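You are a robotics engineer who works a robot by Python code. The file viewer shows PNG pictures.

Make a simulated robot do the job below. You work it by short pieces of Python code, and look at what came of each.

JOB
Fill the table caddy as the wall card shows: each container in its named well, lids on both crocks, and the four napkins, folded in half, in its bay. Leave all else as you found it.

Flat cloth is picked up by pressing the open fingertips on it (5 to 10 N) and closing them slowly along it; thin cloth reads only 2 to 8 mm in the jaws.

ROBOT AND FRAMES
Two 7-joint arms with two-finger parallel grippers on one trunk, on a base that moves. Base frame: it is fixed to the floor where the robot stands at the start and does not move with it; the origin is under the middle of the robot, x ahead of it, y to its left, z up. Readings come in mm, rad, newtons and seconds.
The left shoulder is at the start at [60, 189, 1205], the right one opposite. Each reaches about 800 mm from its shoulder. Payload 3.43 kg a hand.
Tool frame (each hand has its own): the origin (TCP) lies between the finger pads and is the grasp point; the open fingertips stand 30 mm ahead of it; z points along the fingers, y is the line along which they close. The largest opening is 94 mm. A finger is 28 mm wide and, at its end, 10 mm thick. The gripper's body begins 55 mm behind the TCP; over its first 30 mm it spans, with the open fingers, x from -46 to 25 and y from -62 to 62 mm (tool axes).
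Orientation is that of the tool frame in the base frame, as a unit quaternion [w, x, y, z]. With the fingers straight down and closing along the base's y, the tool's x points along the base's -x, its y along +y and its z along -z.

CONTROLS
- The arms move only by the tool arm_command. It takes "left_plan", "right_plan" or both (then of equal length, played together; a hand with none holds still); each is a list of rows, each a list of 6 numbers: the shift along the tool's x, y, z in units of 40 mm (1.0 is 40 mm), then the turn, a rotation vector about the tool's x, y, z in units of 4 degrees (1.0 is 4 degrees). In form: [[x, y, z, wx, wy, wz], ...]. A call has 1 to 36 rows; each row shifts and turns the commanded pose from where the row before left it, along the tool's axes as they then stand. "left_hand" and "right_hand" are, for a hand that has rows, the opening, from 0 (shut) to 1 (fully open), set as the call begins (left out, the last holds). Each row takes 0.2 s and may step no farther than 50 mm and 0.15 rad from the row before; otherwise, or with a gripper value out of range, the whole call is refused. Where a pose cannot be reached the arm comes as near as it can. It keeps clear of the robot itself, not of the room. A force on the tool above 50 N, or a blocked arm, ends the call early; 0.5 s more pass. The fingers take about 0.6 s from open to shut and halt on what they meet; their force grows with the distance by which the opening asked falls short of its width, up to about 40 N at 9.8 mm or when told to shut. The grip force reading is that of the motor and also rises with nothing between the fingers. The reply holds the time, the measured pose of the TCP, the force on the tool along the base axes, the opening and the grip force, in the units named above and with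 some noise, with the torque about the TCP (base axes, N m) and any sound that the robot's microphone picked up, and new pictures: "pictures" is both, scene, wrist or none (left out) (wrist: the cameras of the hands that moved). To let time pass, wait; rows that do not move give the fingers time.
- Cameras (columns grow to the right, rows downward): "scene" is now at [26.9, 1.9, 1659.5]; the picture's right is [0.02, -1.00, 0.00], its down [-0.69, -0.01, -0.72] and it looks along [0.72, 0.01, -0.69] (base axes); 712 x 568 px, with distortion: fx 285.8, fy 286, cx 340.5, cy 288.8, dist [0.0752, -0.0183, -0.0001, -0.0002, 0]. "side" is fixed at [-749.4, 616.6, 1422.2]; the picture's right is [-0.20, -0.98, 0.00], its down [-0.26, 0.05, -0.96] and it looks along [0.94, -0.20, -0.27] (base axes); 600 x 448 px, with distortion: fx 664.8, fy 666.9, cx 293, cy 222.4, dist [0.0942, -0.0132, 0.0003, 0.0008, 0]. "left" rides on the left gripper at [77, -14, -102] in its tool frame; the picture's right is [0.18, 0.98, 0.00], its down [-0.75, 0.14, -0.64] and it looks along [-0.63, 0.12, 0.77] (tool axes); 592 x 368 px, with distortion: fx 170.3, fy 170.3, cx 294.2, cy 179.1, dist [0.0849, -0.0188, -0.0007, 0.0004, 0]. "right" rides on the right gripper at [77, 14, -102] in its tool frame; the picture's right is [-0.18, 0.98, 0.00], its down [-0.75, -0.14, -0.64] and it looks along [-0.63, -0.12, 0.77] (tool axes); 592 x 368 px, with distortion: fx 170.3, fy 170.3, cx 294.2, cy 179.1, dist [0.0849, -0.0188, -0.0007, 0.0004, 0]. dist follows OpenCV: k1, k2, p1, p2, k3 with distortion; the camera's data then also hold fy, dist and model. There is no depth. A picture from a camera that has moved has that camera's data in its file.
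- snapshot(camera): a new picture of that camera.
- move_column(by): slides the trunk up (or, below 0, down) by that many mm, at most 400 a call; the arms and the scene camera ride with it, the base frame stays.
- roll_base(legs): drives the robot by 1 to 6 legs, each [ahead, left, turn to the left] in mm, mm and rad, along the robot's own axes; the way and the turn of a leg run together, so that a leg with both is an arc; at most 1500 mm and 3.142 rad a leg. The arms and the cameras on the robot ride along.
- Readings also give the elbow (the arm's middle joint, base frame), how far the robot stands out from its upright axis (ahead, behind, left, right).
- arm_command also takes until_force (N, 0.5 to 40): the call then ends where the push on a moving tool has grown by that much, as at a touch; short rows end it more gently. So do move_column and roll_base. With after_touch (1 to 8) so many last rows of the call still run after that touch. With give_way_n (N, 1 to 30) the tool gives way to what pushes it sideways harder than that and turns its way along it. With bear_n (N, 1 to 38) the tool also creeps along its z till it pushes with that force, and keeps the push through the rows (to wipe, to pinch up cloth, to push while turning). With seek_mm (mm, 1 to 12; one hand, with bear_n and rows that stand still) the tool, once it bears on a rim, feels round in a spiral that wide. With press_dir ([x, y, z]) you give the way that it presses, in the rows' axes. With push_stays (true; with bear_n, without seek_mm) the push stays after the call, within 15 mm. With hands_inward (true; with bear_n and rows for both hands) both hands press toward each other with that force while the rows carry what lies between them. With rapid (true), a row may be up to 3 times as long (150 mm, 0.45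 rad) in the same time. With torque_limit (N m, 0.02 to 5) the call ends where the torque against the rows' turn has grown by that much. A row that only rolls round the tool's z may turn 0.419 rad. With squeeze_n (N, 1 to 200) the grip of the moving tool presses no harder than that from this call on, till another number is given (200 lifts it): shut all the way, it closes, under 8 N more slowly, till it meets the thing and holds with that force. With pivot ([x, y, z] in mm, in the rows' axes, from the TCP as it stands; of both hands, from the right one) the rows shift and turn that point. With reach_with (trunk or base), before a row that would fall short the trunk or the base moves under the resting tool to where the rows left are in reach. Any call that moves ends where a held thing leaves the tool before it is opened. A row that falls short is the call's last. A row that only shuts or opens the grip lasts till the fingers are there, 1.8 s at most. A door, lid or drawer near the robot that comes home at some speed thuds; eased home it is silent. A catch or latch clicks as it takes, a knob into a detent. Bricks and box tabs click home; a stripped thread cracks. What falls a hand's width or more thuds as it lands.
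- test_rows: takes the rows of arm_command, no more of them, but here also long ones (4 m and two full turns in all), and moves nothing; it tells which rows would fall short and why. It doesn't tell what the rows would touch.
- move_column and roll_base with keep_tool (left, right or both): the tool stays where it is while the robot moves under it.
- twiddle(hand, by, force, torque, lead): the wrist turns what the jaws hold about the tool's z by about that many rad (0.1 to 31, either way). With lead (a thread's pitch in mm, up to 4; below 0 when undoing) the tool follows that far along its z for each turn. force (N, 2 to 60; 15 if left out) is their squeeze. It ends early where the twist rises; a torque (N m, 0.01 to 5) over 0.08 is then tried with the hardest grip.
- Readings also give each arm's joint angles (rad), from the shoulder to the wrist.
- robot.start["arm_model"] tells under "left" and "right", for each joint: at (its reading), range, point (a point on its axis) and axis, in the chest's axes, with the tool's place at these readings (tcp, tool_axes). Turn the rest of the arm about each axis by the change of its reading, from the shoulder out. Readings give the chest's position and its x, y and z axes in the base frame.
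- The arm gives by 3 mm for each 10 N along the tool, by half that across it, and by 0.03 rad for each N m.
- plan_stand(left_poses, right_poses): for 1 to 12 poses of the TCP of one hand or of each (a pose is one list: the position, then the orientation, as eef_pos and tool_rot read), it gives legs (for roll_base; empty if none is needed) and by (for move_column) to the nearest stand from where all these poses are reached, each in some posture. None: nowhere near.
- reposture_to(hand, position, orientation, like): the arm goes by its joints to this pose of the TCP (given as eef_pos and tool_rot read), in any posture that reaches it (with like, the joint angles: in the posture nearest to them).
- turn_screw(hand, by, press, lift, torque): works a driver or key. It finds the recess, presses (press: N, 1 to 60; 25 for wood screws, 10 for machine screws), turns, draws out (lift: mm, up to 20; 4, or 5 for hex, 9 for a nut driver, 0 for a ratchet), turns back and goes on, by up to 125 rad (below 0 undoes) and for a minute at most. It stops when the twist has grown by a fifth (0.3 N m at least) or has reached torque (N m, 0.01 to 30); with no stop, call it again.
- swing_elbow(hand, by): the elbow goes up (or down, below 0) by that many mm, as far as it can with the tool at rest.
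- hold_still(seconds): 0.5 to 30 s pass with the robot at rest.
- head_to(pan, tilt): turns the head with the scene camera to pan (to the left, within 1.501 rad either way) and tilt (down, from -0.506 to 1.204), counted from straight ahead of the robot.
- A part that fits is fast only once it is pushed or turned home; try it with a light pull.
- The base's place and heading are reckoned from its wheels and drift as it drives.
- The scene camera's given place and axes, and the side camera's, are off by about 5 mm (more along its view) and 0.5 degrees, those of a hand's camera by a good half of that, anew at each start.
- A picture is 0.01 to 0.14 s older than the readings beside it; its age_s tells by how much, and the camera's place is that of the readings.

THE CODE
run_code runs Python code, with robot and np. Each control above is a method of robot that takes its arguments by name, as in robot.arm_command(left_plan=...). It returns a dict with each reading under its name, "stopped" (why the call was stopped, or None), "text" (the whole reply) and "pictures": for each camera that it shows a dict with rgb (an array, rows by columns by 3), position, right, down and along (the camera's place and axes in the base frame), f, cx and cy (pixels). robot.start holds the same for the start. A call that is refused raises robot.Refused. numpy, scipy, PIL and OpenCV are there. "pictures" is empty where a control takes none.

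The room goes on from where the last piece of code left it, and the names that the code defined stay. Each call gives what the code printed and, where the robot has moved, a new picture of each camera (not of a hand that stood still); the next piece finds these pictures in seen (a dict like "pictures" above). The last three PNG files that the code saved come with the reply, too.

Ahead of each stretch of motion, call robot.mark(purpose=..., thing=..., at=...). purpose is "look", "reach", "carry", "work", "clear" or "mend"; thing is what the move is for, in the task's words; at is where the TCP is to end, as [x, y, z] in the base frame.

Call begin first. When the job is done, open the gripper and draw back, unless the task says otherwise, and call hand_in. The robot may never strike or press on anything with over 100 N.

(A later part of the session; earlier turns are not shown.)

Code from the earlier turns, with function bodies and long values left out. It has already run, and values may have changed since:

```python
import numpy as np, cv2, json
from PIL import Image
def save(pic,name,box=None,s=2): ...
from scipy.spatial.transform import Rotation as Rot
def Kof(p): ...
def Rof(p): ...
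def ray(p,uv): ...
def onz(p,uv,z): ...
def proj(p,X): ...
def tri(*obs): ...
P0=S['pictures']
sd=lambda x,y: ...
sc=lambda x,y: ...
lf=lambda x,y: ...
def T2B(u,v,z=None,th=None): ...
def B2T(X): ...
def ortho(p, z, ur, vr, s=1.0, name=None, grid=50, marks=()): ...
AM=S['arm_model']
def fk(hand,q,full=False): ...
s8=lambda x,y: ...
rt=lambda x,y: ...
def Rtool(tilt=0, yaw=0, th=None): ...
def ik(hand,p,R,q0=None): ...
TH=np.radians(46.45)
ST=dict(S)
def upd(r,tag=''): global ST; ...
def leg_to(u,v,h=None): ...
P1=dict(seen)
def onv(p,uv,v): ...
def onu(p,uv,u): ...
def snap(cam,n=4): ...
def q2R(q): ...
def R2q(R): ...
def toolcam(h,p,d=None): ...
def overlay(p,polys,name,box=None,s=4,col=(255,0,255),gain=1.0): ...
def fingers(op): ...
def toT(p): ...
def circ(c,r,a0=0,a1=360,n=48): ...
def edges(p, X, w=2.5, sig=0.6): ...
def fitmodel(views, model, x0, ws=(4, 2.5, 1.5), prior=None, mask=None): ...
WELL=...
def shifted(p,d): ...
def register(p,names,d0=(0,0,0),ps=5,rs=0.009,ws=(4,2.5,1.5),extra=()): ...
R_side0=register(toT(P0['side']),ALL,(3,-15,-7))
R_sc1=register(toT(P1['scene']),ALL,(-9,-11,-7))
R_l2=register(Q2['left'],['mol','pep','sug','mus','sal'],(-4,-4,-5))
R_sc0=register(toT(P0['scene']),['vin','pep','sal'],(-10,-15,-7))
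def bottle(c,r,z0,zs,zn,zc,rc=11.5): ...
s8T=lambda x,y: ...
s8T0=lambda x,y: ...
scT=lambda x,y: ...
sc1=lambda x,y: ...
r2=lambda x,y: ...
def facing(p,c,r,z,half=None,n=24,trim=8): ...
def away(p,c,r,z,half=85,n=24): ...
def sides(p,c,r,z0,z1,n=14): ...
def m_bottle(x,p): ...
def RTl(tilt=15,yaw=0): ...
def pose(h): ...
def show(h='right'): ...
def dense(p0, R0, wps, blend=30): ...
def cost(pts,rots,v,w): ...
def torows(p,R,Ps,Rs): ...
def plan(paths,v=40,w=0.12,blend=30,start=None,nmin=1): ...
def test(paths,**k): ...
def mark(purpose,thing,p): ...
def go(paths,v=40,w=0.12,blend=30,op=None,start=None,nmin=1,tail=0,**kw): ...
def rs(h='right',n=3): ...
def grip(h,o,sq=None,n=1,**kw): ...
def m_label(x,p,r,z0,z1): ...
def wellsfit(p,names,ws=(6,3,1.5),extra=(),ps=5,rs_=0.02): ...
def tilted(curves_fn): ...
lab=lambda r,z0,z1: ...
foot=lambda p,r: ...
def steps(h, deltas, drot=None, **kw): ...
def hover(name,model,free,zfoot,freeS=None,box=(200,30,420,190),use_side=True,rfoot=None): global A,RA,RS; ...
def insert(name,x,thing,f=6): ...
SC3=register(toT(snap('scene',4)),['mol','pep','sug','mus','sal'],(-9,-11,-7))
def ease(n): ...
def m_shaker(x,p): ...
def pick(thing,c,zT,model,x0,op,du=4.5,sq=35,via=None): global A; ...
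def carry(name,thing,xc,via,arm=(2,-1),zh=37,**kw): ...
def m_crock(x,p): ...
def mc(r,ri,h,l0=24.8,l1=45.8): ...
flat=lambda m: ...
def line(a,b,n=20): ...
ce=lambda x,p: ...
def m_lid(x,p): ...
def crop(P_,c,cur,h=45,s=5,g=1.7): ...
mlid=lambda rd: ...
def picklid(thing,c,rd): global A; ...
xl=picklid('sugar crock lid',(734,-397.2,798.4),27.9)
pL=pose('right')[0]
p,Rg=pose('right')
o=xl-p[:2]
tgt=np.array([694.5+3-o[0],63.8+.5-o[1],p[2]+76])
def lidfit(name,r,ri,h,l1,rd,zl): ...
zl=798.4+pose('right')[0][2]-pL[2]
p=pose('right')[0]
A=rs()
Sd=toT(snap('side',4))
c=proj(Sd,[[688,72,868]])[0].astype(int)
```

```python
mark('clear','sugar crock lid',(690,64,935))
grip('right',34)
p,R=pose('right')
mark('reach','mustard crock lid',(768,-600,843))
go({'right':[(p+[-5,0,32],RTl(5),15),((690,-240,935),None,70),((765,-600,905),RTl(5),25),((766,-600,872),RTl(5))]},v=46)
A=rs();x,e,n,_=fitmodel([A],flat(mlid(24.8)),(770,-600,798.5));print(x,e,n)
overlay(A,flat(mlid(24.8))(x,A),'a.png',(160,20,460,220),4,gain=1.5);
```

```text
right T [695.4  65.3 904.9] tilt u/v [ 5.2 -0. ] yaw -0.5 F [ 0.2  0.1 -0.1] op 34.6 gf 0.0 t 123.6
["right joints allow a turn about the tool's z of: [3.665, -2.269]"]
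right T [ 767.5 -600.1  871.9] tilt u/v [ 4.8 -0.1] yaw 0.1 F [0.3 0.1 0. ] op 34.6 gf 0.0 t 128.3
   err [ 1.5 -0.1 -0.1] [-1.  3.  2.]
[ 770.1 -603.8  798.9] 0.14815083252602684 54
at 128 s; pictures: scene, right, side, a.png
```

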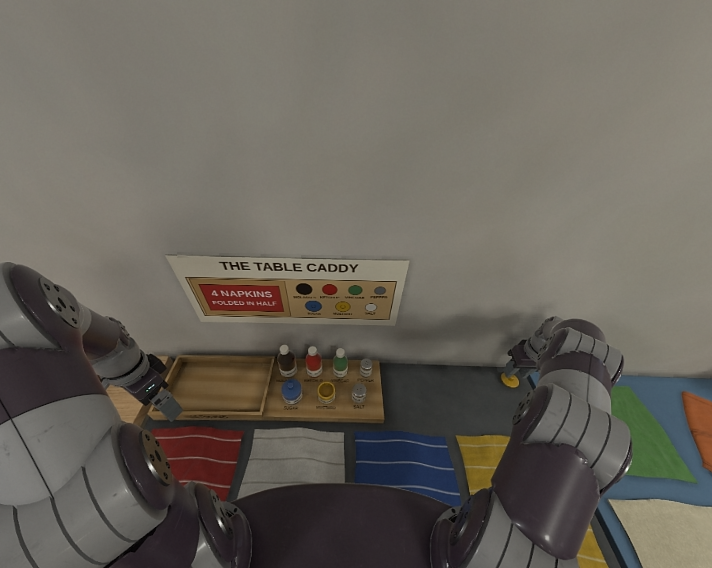

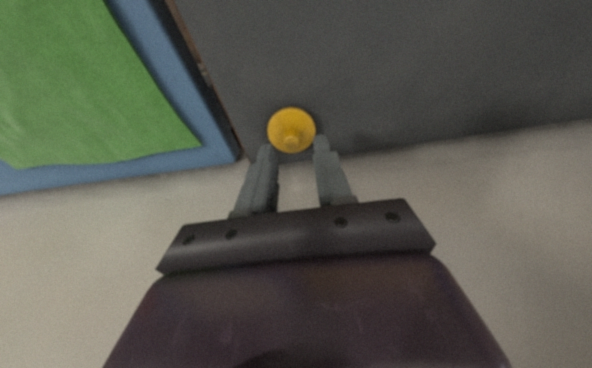

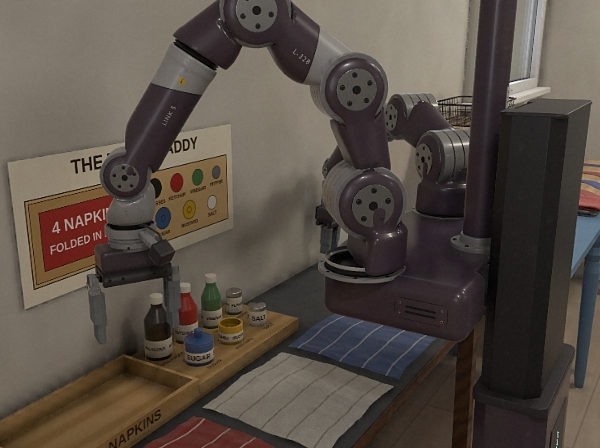

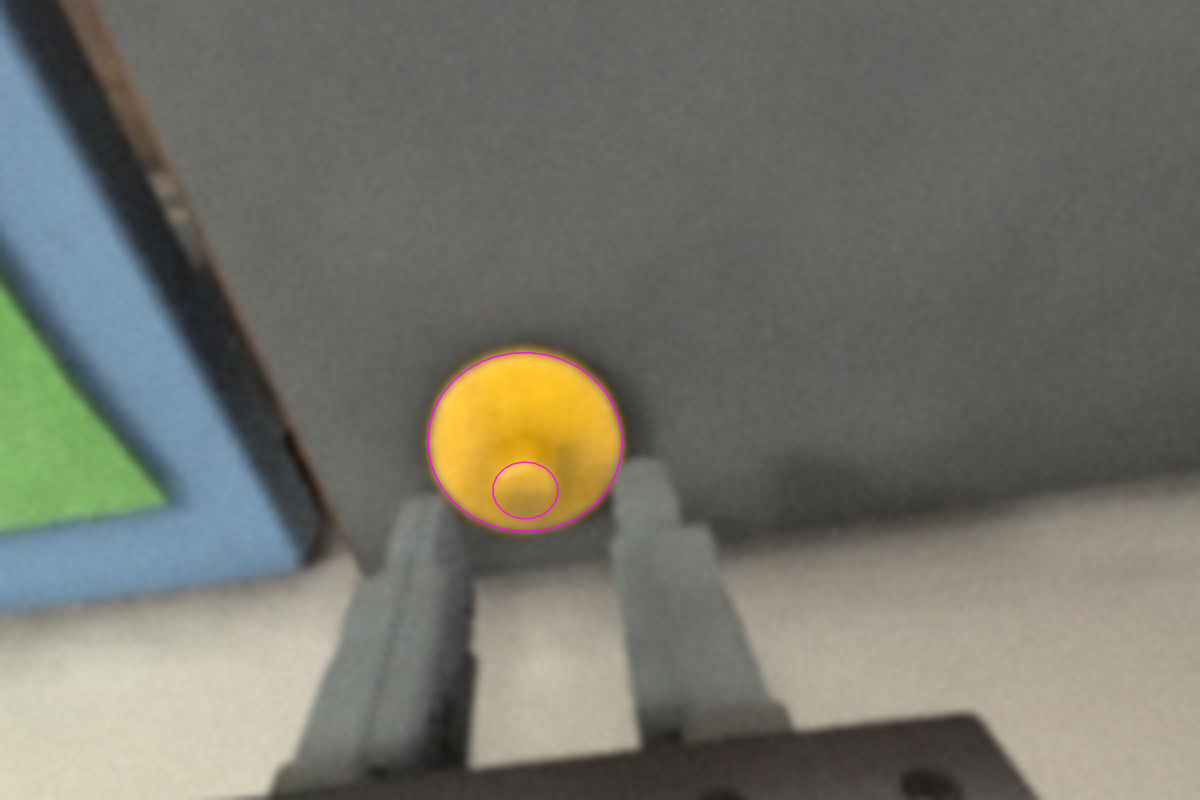

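```python
xl=picklid('mustard crock lid',(770.3,-603.6,798.6),24.8);LG=A;pL=pose('right')[0]
assert 12<ST['right_opening']<18
p,Rg=pose('right');o=xl-p[:2];tgt=np.array([694.3+2.5-o[0],-35.6-o[1],p[2]+73])
mark('carry','lid to the mustard crock',tgt-[0,0,14])
go({'right':[(p+[-8,0,70],Rg,35),((690,-220,p[2]+96),Rg,50),(tgt+[0,0,22],Rg,15),(tgt,Rg)]},v=40,tail=1)
A=rs();zl=798.6+pose('right')[0][2]-pL[2];print(zl)
xc,xd=lidfit('mus',25.5,20,56,44,24.8,zl)
```

```text
["right joints allow a turn about the tool's z of: [3.665, -2.269]"]
right T [ 768.6 -604.1  843.1] tilt u/v [5.1 0.1] yaw 0.2 F [0.3 0.1 0.2] op 31.4 gf 0.1 t 130.2
   err [ 0.3 -0.5  0.1] [ 1. -2.  3.]
right T [ 768.7 -603.5  843.5] tilt u/v [4.9 0.1] yaw 0.1 F [ 0.2  0.2 -0.2] op 14.4 gf 28.5 t 131.4
in hand [ 770.1 -603.9] 0.14 24
["right joints allow a turn about the tool's z of: [2.269, -3.665]"]
right T [696.3 -35.  915.4] tilt u/v [4.9 0.1] yaw 0.1 F [ 0.2 -0.2 -0.3] op 14.4 gf 28.8 t 136.2
   err [ 0.9  0.2 -1.1] [-0. -0. -0.]
870.5
crock [696.6 -35.5] 0.23 44
crock z free [694.8 -35.1 813.6] 0.22 46
lid [696.6 -35.5] expected [697.7 -35.4] 0.25 36
to go [-0.1  0. ] or [-1.1 -0.1]
at 136 s; pictures: scene, right, side, b.png, a.png
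```

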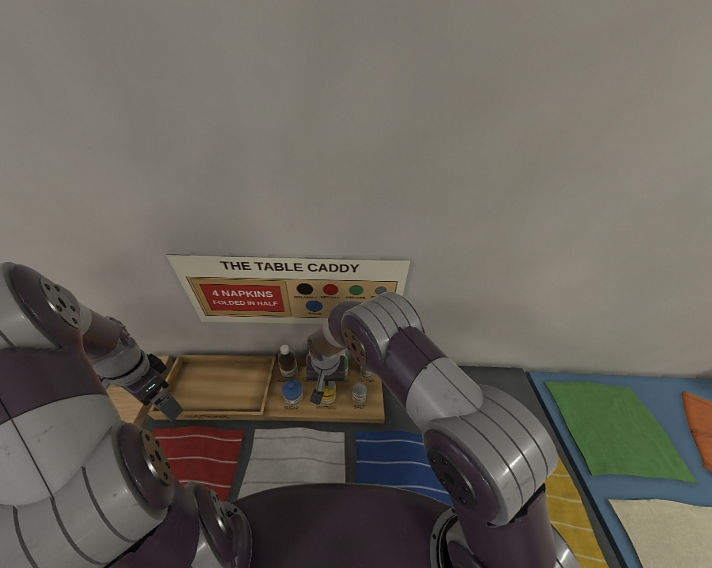

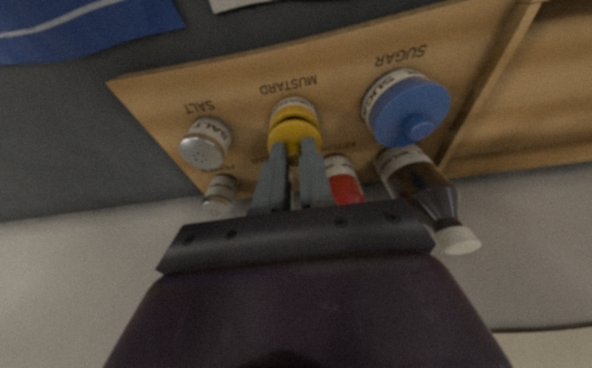

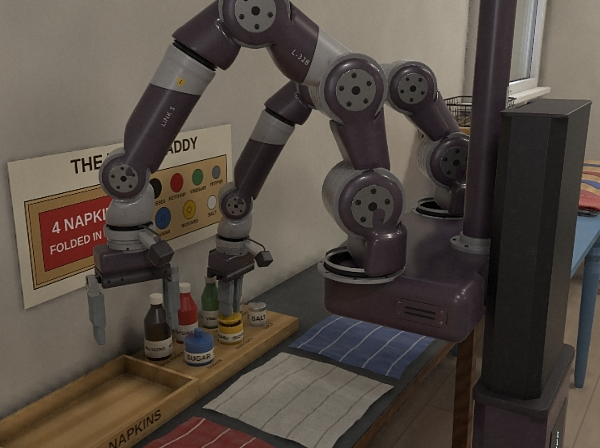

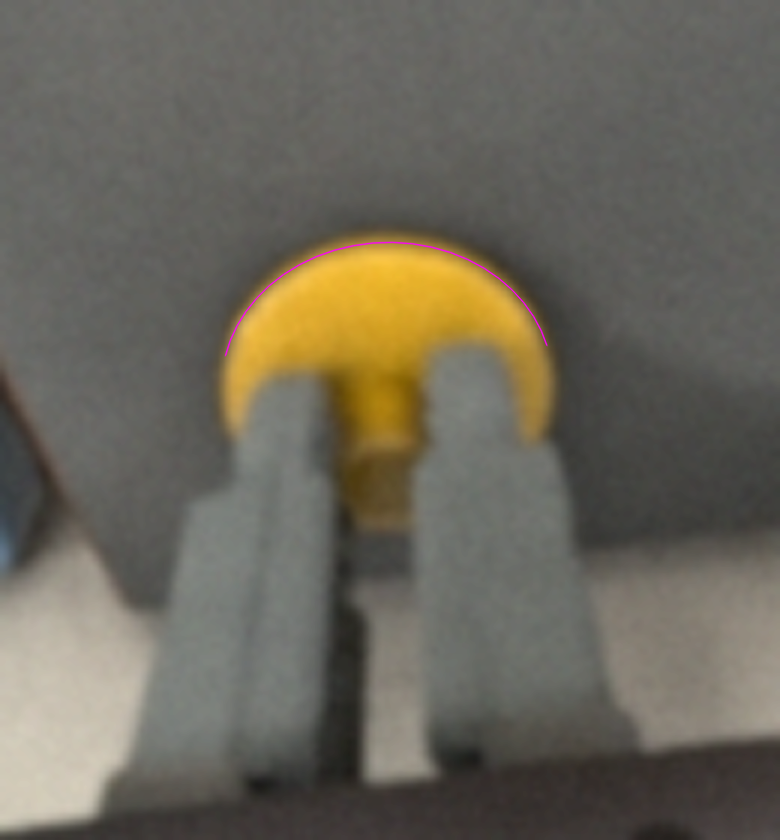

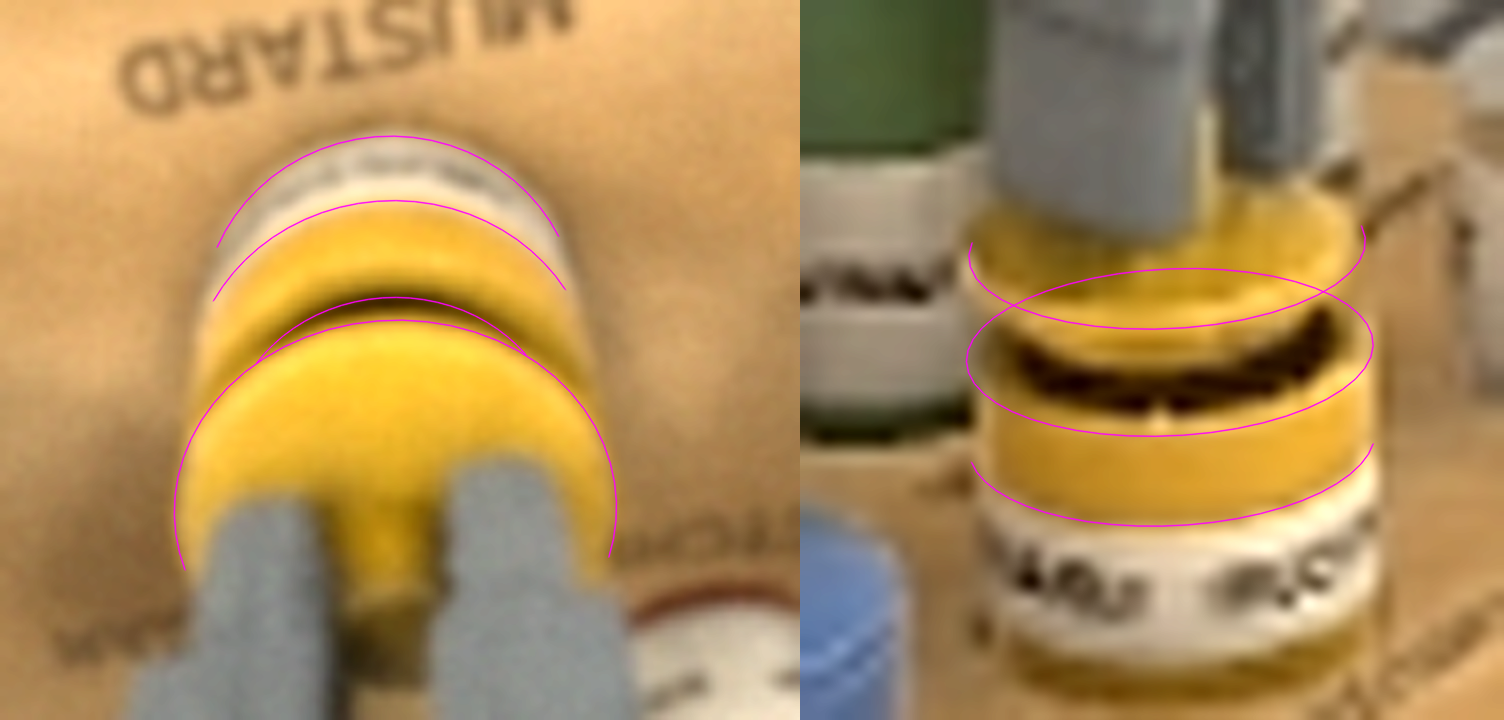

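```python
p=pose('right')[0];mark('carry','lid onto the mustard crock',p+[-1.1,-.2,-13])
steps('right',[(-.8,-.2,-1.2),(-.3,0,-1.5)]+[(0,0,-2)]*8,until_force=7)
print('plug bottom',798.6+pose('right')[0][2]-pL[2])
A=rs();Sd=toT(snap('side',4));c=proj(Sd,[[688,-27,866]])[0].astype(int)
Image.fromarray(np.hstack([overlay(A,[],None,(245,90,345,180),8,gain=1.6),overlay(Sd,[],None,(c[0]-22,c[1]-22,c[0]+22,c[1]+23),16,gain=1.7)])).save('a.png')
```

```text
stopped: stopped in row 9 (right hand): the force on the tool changed by as much as was asked; the commanded pose now lies on the row's line, as far along as the tool got
["stopped in row 9 (right hand): the force on the tool changed by as much as was asked; the commanded pose now lies on the row's line, as far along as the tool got"]
right T [694.3 -35.5 905.2] tilt u/v [4.9 0.1] yaw 0.1 F [0.2 0.1 0.3] op 14.4 gf 28.7 t 138.4
   moved [ -1.9  -0.4 -10.2]
plug bottom 860.3000000000002
at 138 s; pictures: scene, right, side, a.png
```

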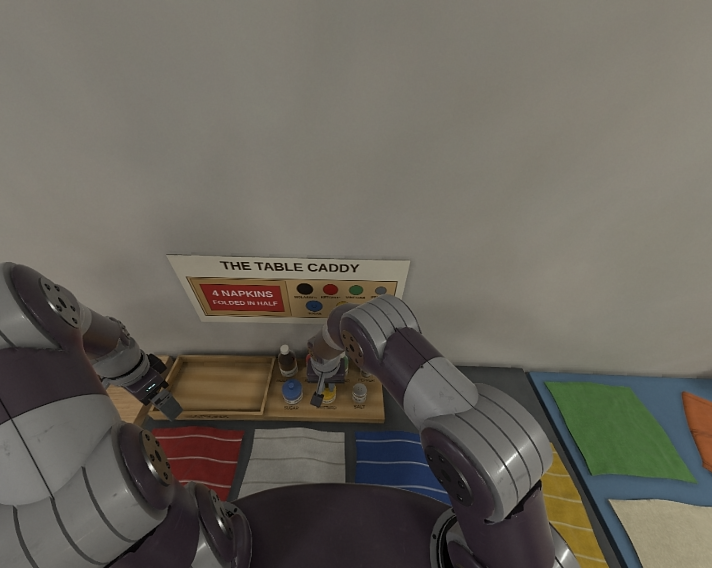

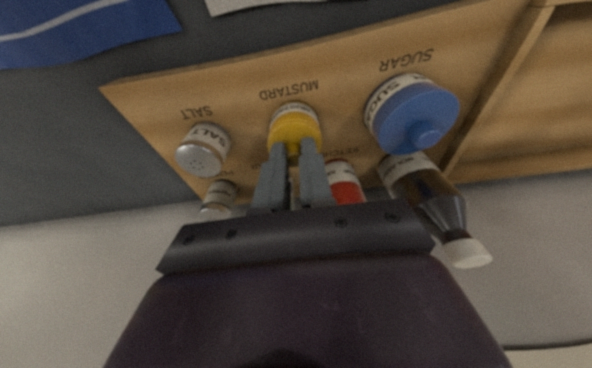

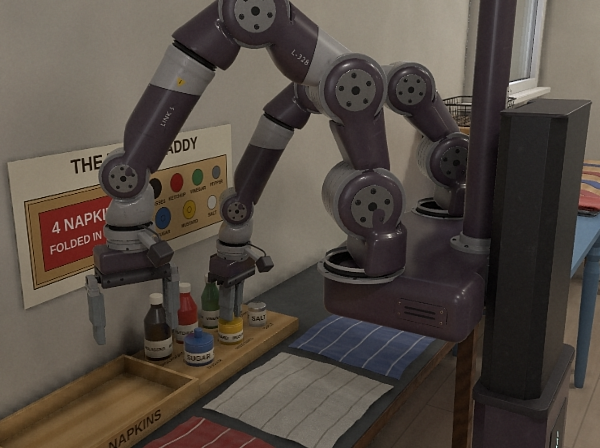

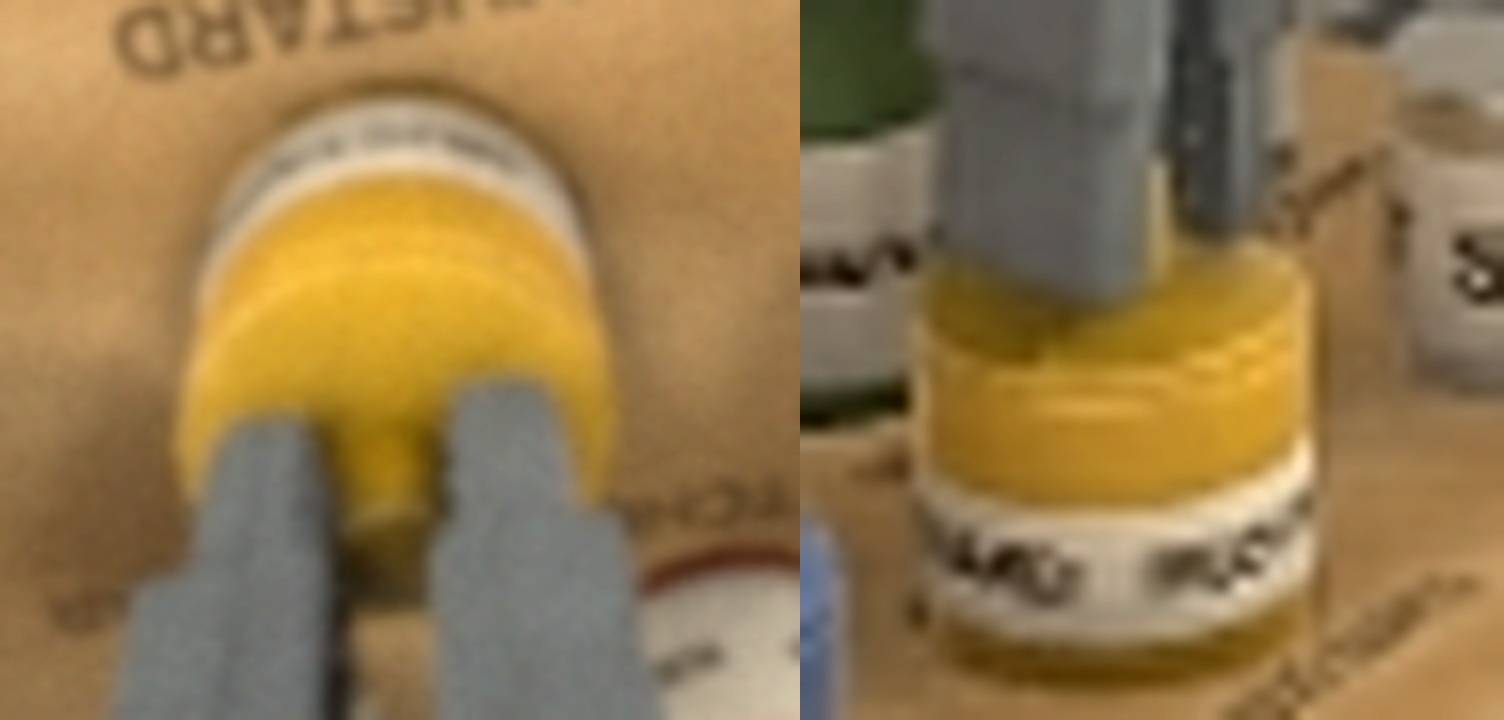

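```python
def orthoT(p,z,ur,vr,s=1.0,name=None,grid=50,marks=(),gain=1.0):
    global TH
    t=TH;TH=0.
    try:
        q=dict(p);q['rgb']=np.clip(p['rgb']*gain,0,255).astype(np.uint8) if gain!=1 else p['rgb']
        return ortho(q,z,ur,vr,s,name,grid,marks)
    finally: TH=t
l2=lambda x,y:(R_l2,(x,y))
print('card mustard',tri((R_side0,((568+.5)/3-.5,110+(298+.5)/3-.5)),l2(72.5,313.5),sc1(800,292)))
print('bay corner FR',tri((R_side0,((595+.5)/3-.5,110+(806+.5)/3-.5)),l2(312.5,95.5)))
print('bay corner BR',tri((R_side0,((385+.5)/3-.5,110+(737+.5)/3-.5)),l2(293,181),sc1(507,541)))
for z in(100,200,300): print('base side',z,onz(P0['right'],(277,3),z))
a=orthoT(R_l2,846,(600,850),(100,500),2.2,gain=1.3);b=orthoT(SC3,846,(600,850),(100,500),2.2,gain=1.5)
Image.fromarray(np.vstack([a,b])).save('a.png')
R_l1=shifted(toT(P1['left']),np.array([-5.9,-3,-1.8,-.001,.002,-.001]))
a=orthoT(R_sc1,801,(310,660),(-680,500),1.2,gain=1.3);b=orthoT(R_sc0,801,(310,660),(-680,500),1.2,gain=1.3);c=orthoT(R_l1,801,(310,660),(-680,500),1.2,gain=1.3)
Image.fromarray(np.vstack([a,b,c])).save('b.png')
save(P1['left'],'c.png',(380,0,592,120),5)
```

```text
card mustard (array([ 825.9,  -77.7, 1074.7]), [1.8, 1.5, 0.6])
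bay corner FR (array([634.2, 139.5, 839.9]), [0.4, 0.4])
bay corner BR (array([808.9, 138.1, 842.3]), [5.8, 3.6, 4.5])
base side 100 [ 148.4 -195.4  100. ]
base side 200 [ 157.6 -189.8  200. ]
base side 300 [ 166.8 -184.3  300. ]
at 138 s; pictures: a.png, b.png, c.png
```

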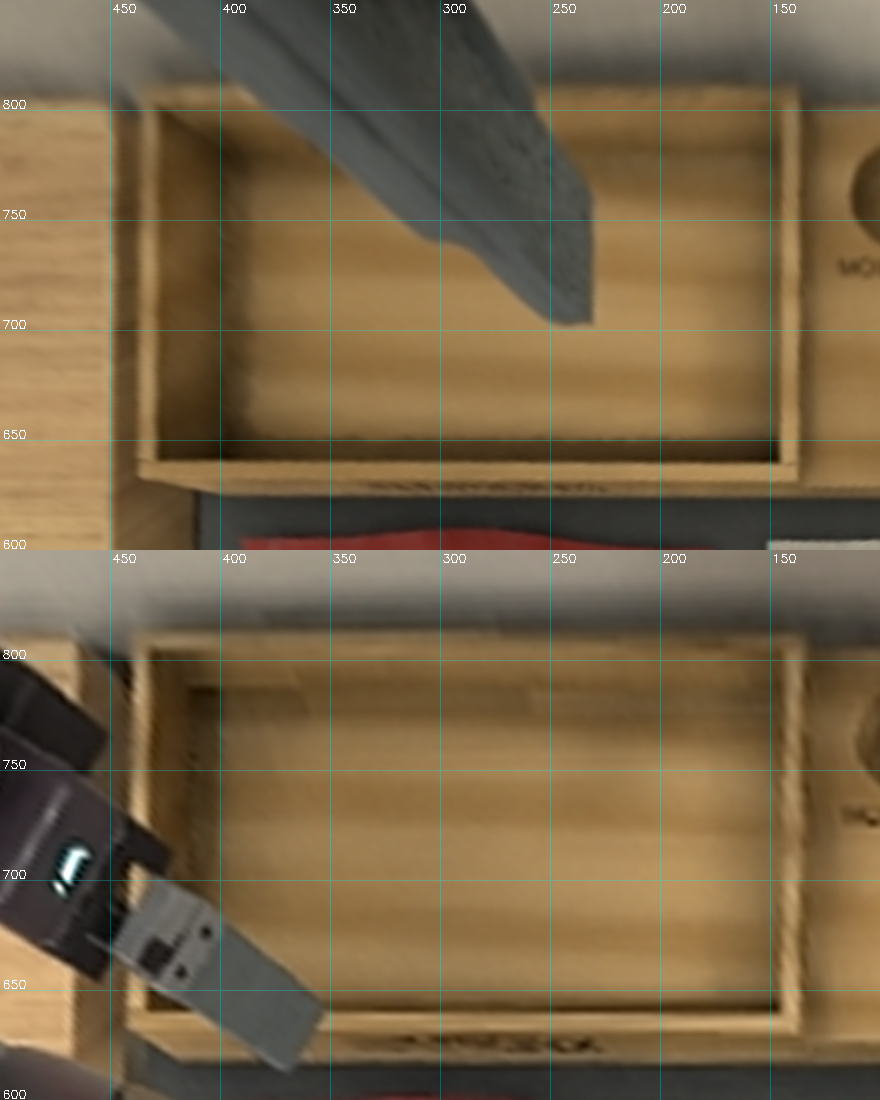

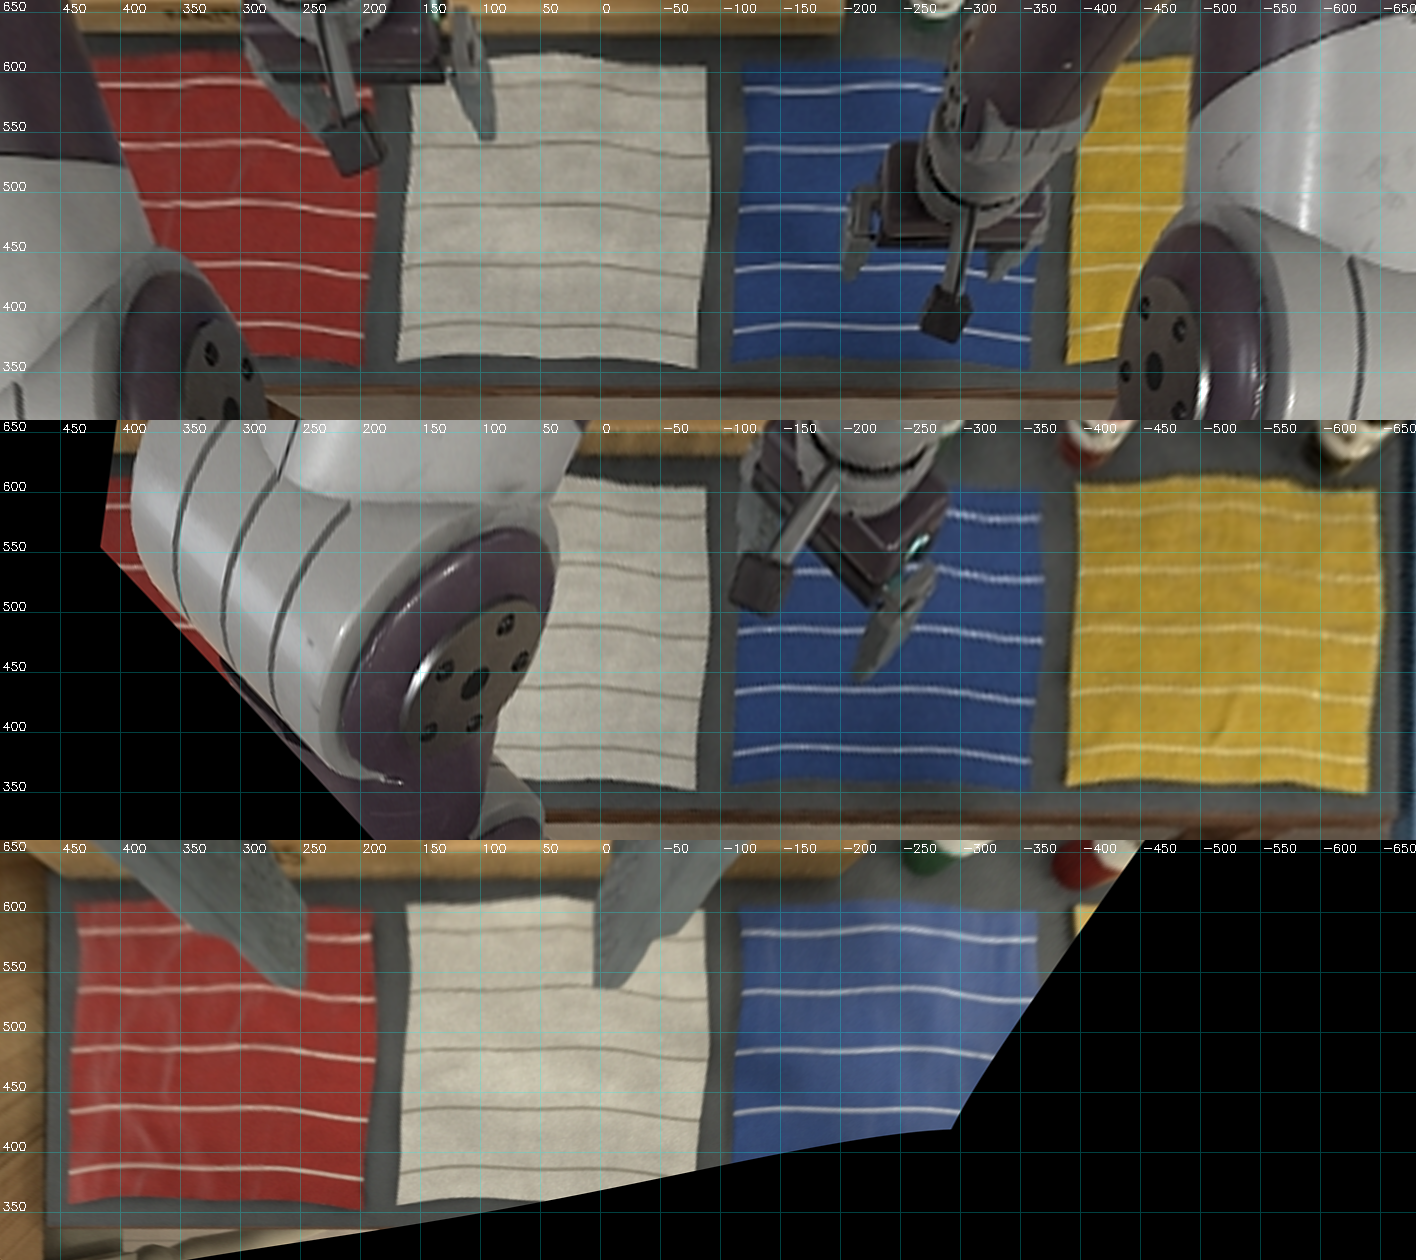

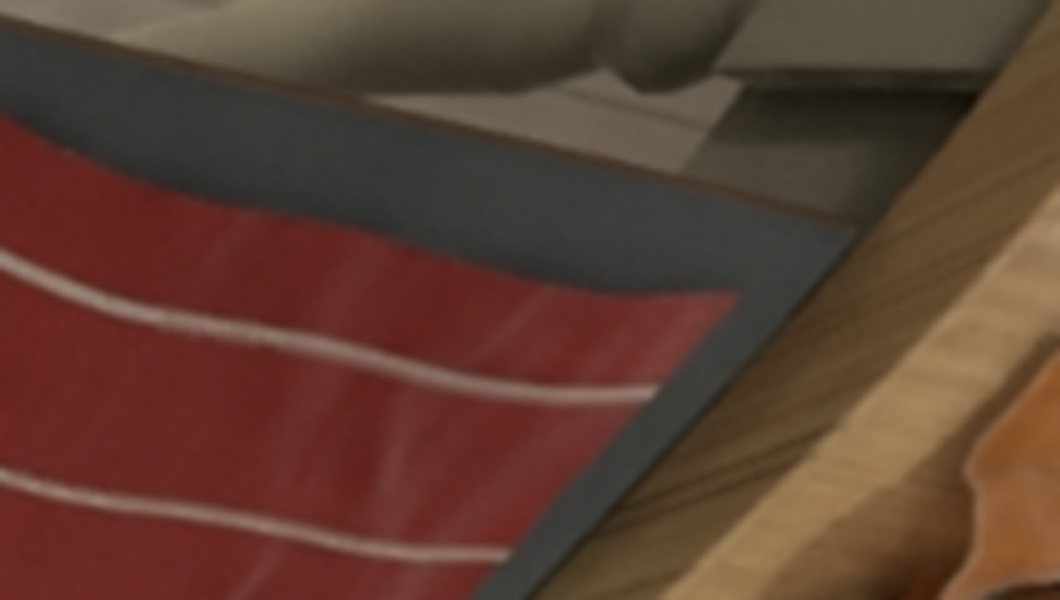

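```python
def RN(h,tilt=0): return Rot.from_euler('y',-np.radians(tilt)).as_matrix()@Rot.from_euler('z',np.radians(-90 if h=='left' else 90)).as_matrix()@np.diag([-1.,1,-1])
def tip2tcp(u,v,z,tilt): return np.array([u-30*np.sin(np.radians(tilt)),v,z+30*np.cos(np.radians(tilt))])
np.set_printoptions(precision=2,suppress=True)
for u0,v0 in[(190,140),(205,140)]:
  for h,sg in(('left',1),('right',-1)):
    q=None
    for nm,(u,v,z,t),vb in[('blue',(484,-235,800,0),-76),('blue hi',(484,-235,950,0),-76),('white',(484,40,800,0),v0),('red',(484,316,800,0),v0),('red hi',(484,316,960,0),v0),('bay hi',(790,288,960,32),v0),('bay0',(790,288,920,32),v0),('bay1',(682,288,820,22),v0)]:
        P=tip2tcp(u,v+sg*100,z,t)-[u0,vb,1205]
        best=None
        for j5 in(0,1.5,-1.5):
          for j7 in(-1.5,1.5):
            q0=np.array(AM[h]['at']);q0[4]=j5;q0[6]=j7
            qq,e=ik(h,P,RN(h,t),q0)
            if best is None or e+.05*abs(qq[4])<best[1]+.05*abs(best[0][4]): best=(qq,e)
        print(u0,h,nm,best[0],round(best[1],1))
np.set_printoptions(precision=1,suppress=True)
```

```text
190 left blue [-0.81  0.85  0.56  1.63  0.01  0.1  -0.77] 0.0
190 left blue hi [-0.81  0.43  0.45  1.89  0.    0.37 -0.76] 0.0
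190 left white [-0.68  0.81  0.59  1.78 -0.02 -0.04 -0.87] 0.0
190 left red [ 0.36  0.71  0.77  1.84  0.   -0.17 -1.93] 0.0
190 left red hi [ 0.36  0.2   0.56  2.19 -0.    0.2  -1.92] 0.0
190 left bay hi [ 0.14  0.49  0.79  1.25  0.85  0.1  -2.54] 0.0
190 left bay0 [ 0.14  0.88  0.2   1.64 -0.52 -0.15 -1.17] 0.0
190 left bay1 [ 0.17  0.86  0.55  1.61 -0.25 -0.26 -1.49] 0.0
190 right blue [ 0.29  0.73  0.72  1.89  0.   -0.21 -1.86] 0.0
190 right blue hi [ 0.29  0.25  0.53  2.23 -0.    0.14 -1.86] 0.0
190 right white [ 0.05  0.72  0.75  1.91  0.   -0.24 -1.62] 0.0
190 right red [-0.84  0.9   0.5   1.62  0.01  0.13 -0.73] 0.0
190 right red hi [-0.84  0.45  0.39  1.87  0.    0.42 -0.73] 0.0
190 right bay hi [-0.52  0.82  0.38  1.23 -0.9   0.34 -0.25] 0.0
190 right bay0 [-0.52  0.87  0.48  1.12 -1.    0.32 -0.15] 0.0
190 right bay1 [-0.6   0.96  0.5   1.32 -1.4   0.22  0.39] 0.0
205 left blue [-0.84  0.83  0.6   1.65  0.02  0.07 -0.74] 0.0
205 left blue hi [-0.84  0.41  0.46  1.92  0.    0.35 -0.73] 0.0
205 left white [-0.71  0.78  0.65  1.78 -0.01 -0.07 -0.85] 0.0
205 left red [ 0.38  0.69  0.81  1.87  0.   -0.22 -1.95] 0.0
205 left red hi [ 0.38  0.16  0.58  2.24 -0.    0.17 -1.95] 0.0
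205 left bay hi [ 0.15  0.78  0.13  1.79 -0.63 -0.13 -1.07] 0.0
205 left bay0 [ 0.15  0.8   0.3   1.65 -0.44 -0.18 -1.26] 0.0
205 left bay1 [ 0.18  0.82  0.59  1.64 -0.23 -0.3  -1.52] 0.0
205 right blue [ 0.31  0.72  0.76  1.92  0.   -0.25 -1.88] 0.0
205 right blue hi [ 0.31  0.22  0.54  2.28 -0.01  0.1  -1.87] 0.0
205 right white [ 0.05  0.71  0.78  1.94  0.   -0.29 -1.62] 0.0
205 right red [-0.88  0.88  0.52  1.65  0.01  0.1  -0.7 ] 0.0
205 right red hi [-0.88  0.43  0.41  1.9   0.    0.4  -0.7 ] 0.0
205 right bay hi [-0.53  0.74  0.47  1.24 -0.96  0.33 -0.17] 0.0
205 right bay0 [-0.53  0.79  0.59  1.11 -1.06  0.31 -0.07] 0.0
205 right bay1 [-0.62  1.16  0.05  1.68  1.28 -0.23 -2.25] 0.0
at 138 s; pictures: none, as the robot has not moved
```

```python
mark('clear','mustard crock lid',(688,-35,940))
grip('right',46)
p,R=pose('right');pl,Rl=pose('left')
pth={'right':[(p+[-6,0,40],RTl(5),15),((620,-110,955),None,40),((574,-338,930),RN('right'))],'left':[((578,120,1020),None,60),((574,-132,930),RN('left'))]}
test(pth,v=42,w=0.13)
mark('reach','blue napkin',(484,-338,830))
go(pth,v=42,w=0.13,op={'left':46})
print(ST['left_joint angles'],ST['right_joint angles'])
r=upd(robot.roll_base(legs=[leg_to(191,-76)]),'back');print(r['stopped'],B2T(ST['robot x, y, heading']),ST['robot x, y, heading'][2])
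show('left');show('right')
AL=rs('left');AR=rs('right')
Image.fromarray(np.hstack([orthoT(P_,801,(330,650),(-400,-70),2.2,gain=1.4) for P_ in(AL,AR)])).save('a.png')
```

```text
right T [695.3 -35.8 905. ] tilt u/v [4.8 0.1] yaw 0.1 F [ 0.1 -0.  -0.1] op 46.4 gf 0.1 t 139.0
16 rows: every row is in reach
["left joints allow a turn about the tool's z of: [2.269, -3.665]", "right joints allow a turn about the tool's z of: [6.283, -1.047]"]
right T [ 572.8 -338.1  929.6] tilt u/v [0.4 0. ] yaw 90.0 F [ 0.4  0.2 -0.1] op 46.4 gf 0.0 t 143.3
   err [-1.2 -0.1 -0.4] [ 0. -6. -1.]
left T [ 574.6 -134.2  930.3] tilt u/v [0.1 0. ] yaw -90.0 F [-0.1 -0.1  0.2] op 46.4 gf 0.1 t 143.3
   err [ 0.6 -2.2  0.3] [ 1. -2.  0.]
[-0.808, 0.438, 0.686, 1.712, -0.003, 0.304, -0.759] [0.3, 0.07, 1.054, 1.869, 0.012, 0.141, -1.883]
None [189.7 -76.6   0.8] 0.808
left T [ 484.3 -133.3  930.6] tilt u/v [ 0.3 -0. ] yaw -90.0 F [0.1 0.5 0.1] op 46.4 gf 0.0 t 144.8
right T [ 483.8 -337.1  929.5] tilt u/v [0.5 0.1] yaw 90.1 F [0.1 0.2 0. ] op 46.4 gf 0.0 t 144.8
at 145 s; pictures: scene, right, left, side, a.png
```

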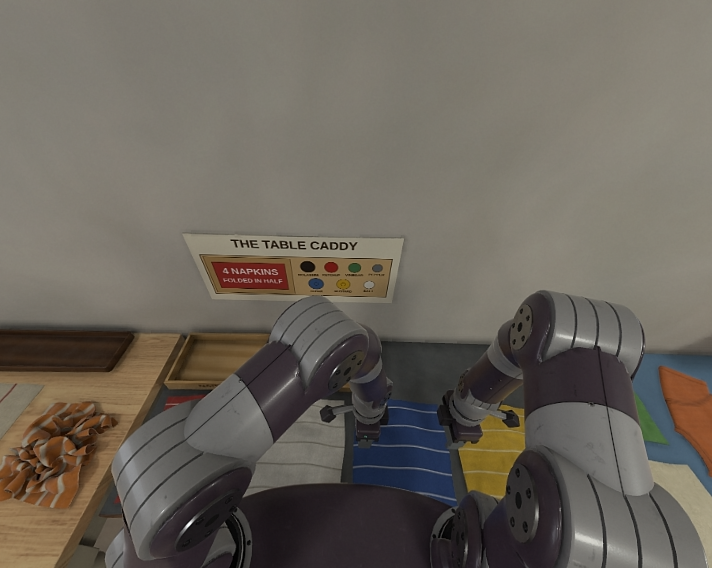

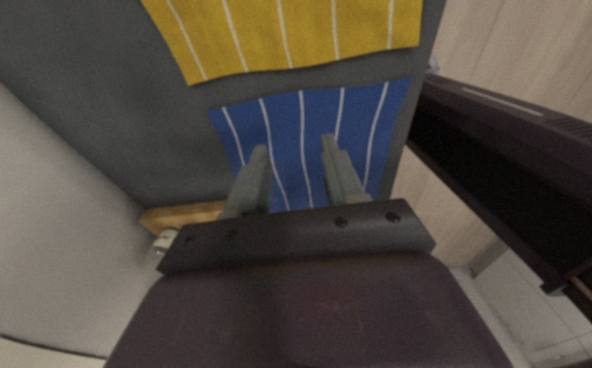

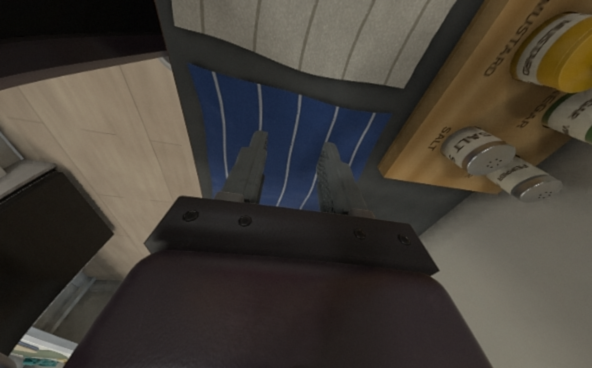

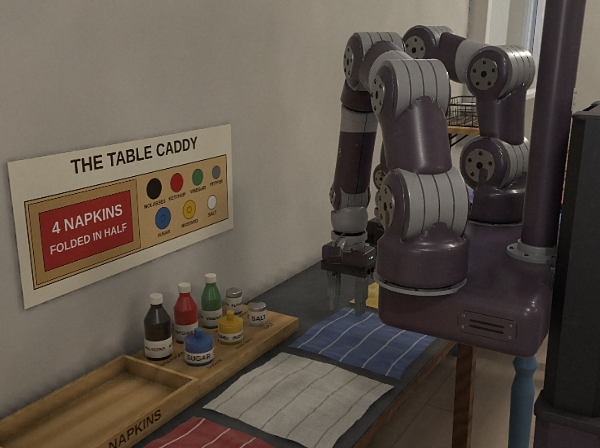

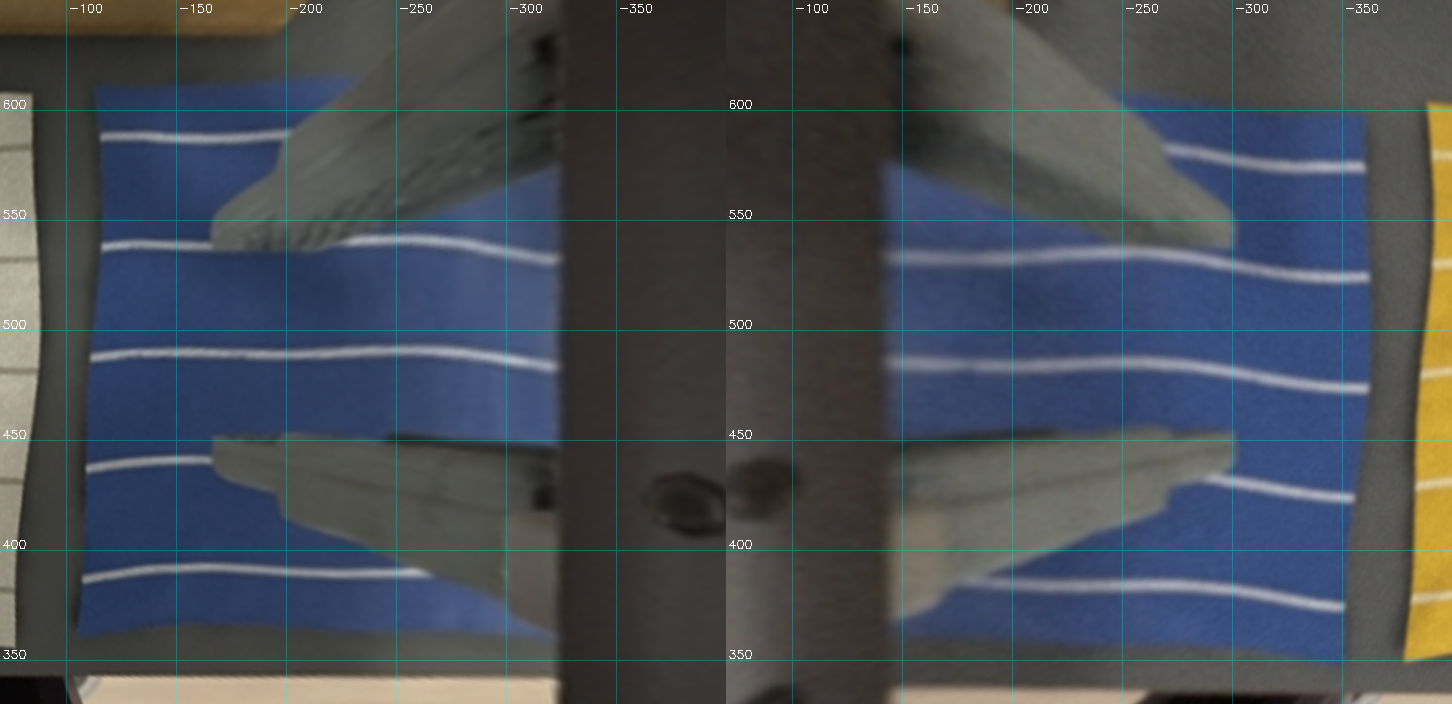

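```python
BOTH=['left','right']
mark('reach','blue napkin',(477.5,-338,831))
go({'left':[((487.5,-135,839),RN('left'))],'right':[((477.5,-338,837),RN('right'))]},v=30)
mark('work','blue napkin',(477.5,-338,830))
r=steps(BOTH,[(0,0,0)]*3,bear_n=7)
print(r['text'])
```

```text
["left joints allow a turn about the tool's z of: [2.269, -3.665]", "right joints allow a turn about the tool's z of: [6.283, -3.84]"]
left T [ 488.1 -133.5  838.7] tilt u/v [ 0.1 -0.1] yaw -89.9 F [-0.3  0.1  0.1] op 46.4 gf 0.0 t 147.2
   err [ 0.6  1.5 -0.3] [-1. -3.  2.]
right T [ 479.4 -337.9  837.4] tilt u/v [-0.1  0.1] yaw 90.1 F [0.4 0.1 0. ] op 46.4 gf 0.1 t 147.2
   err [1.9 0.1 0.4] [1. 3. 2.]
stopped: None
left T [ 488.7 -133.3  832.2] tilt u/v [ 0.1 -0.1] yaw -89.9 F [-0.1 -0.3  0.1] op 46.4 gf 0.0 t 148.3
   moved [ 0.6  0.3 -6.5]
right T [ 479.6 -338.3  830.8] tilt u/v [-0.1  0.1] yaw 90.1 F [ 0.4  0.1 -0.2] op 46.4 gf 0.0 t 148.3
   moved [ 0.2 -0.4 -6.6]
t: 148.3
left_eef_pos: [433.3, 262.4, 832.2]
left_tool_rot: [0.001, 0.37, 0.929, 0.001]
left_ft_force: [0.1, -0.3, 0.1]
left_mean force: [0.07, -0.1, -0.1]
left_torque: [0.04, 0.0, 0.0]
left_opening: 46.4
left_grasp_force: 0.0
left_joint angles: [-0.803, 0.73, 0.749, 1.515, -0.016, 0.145, -0.75]
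left_elbow: [357.1, 261.0, 1299.8]
right_eef_pos: [575.6, 114.5, 830.8]
right_tool_rot: [0.001, 0.929, -0.37, -0.001]
right_ft_force: [0.2, 0.3, -0.2]
right_mean force: [0.23, 0.3, -0.22]
right_torque: [-0.05, 0.03, 0.01]
right_opening: 46.4
right_grasp_force: 0.0
right_joint angles: [0.311, 0.38, 1.23, 1.571, -0.019, -0.038, -1.862]
right_elbow: [554.1, 103.1, 1308.1]
left joints allow a turn about the tool's z of: [2.269, -3.665]
right joints allow a turn about the tool's z of: [6.283, -3.84]
trunk travel left (down, up): [-774.0, 216.0]
robot x, y, heading: [186.2, 84.7, 0.808]
stands out: [360.0, 260.0, 280.0, 370.0]
chest position: [187.8, 85.8, 1201.5]
chest axes: [[0.6887, 0.7251, -0.0013], [-0.7251, 0.6887, 0.0012], [0.0017, 0.0001, 1.0]]
head pan, tilt: [0.019, 0.766]
at 148 s; pictures: scene, right, left, side
```

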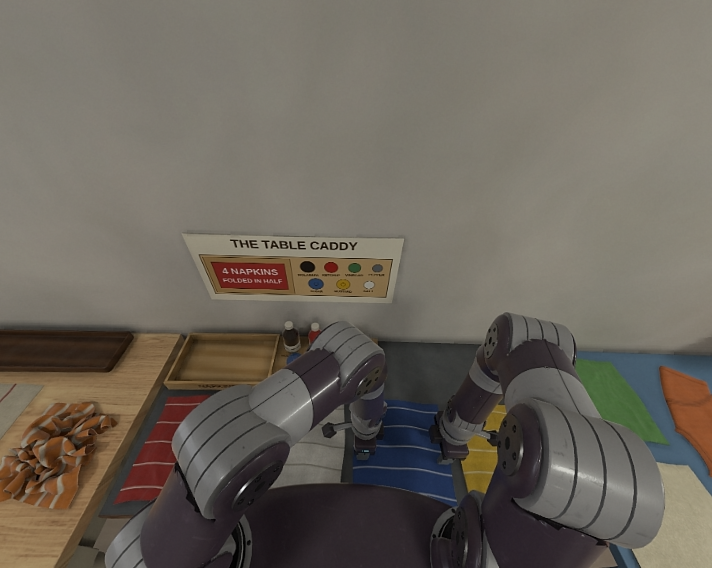

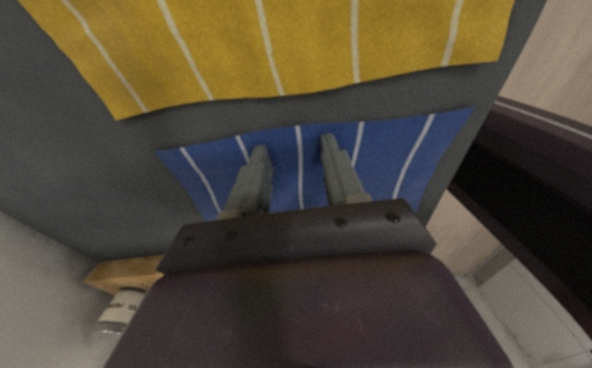

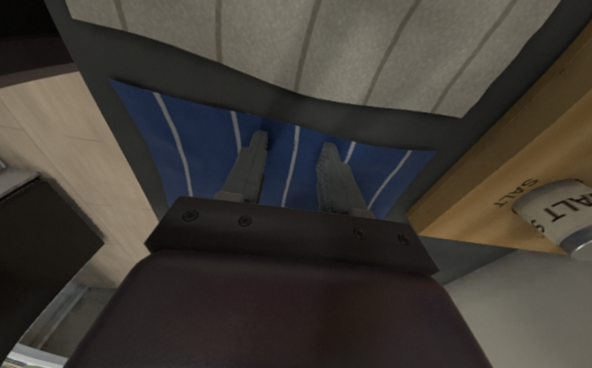

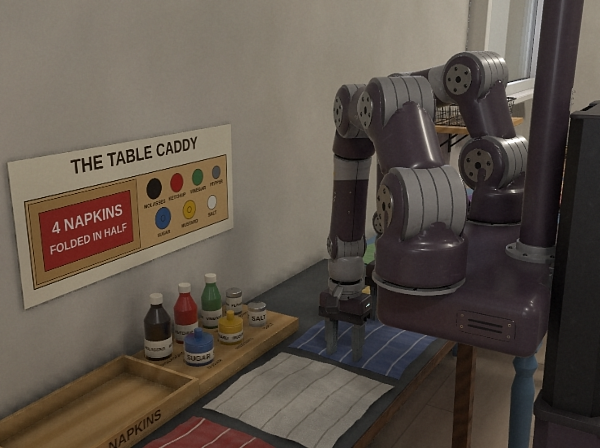

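```python
r=steps(BOTH,{'left':[(-1,-1,0)]+[(0,0,0)]*6,'right':[(-2,0,0)]+[(0,0,0)]*6},bear_n=7)
print(ST['left_mean force'],ST['right_mean force'])
```

```text
stopped: None
left T [ 487.2 -134.3  828.2] tilt u/v [0.2 0.1] yaw -89.9 F [-1.4  1.9  9. ] op 46.4 gf 0.1 t 150.0
   moved [-1.5 -1.  -4. ]
right T [ 477.5 -337.8  829.4] tilt u/v [-0.1  0.1] yaw 90.1 F [3.1 1.4 4.3] op 46.1 gf 0.1 t 150.0
   moved [-2.1  0.5 -1.4]
[-1.42, -0.12, 5.6] [1.03, 1.23, 6.85]
at 150 s; pictures: scene, left, side
```

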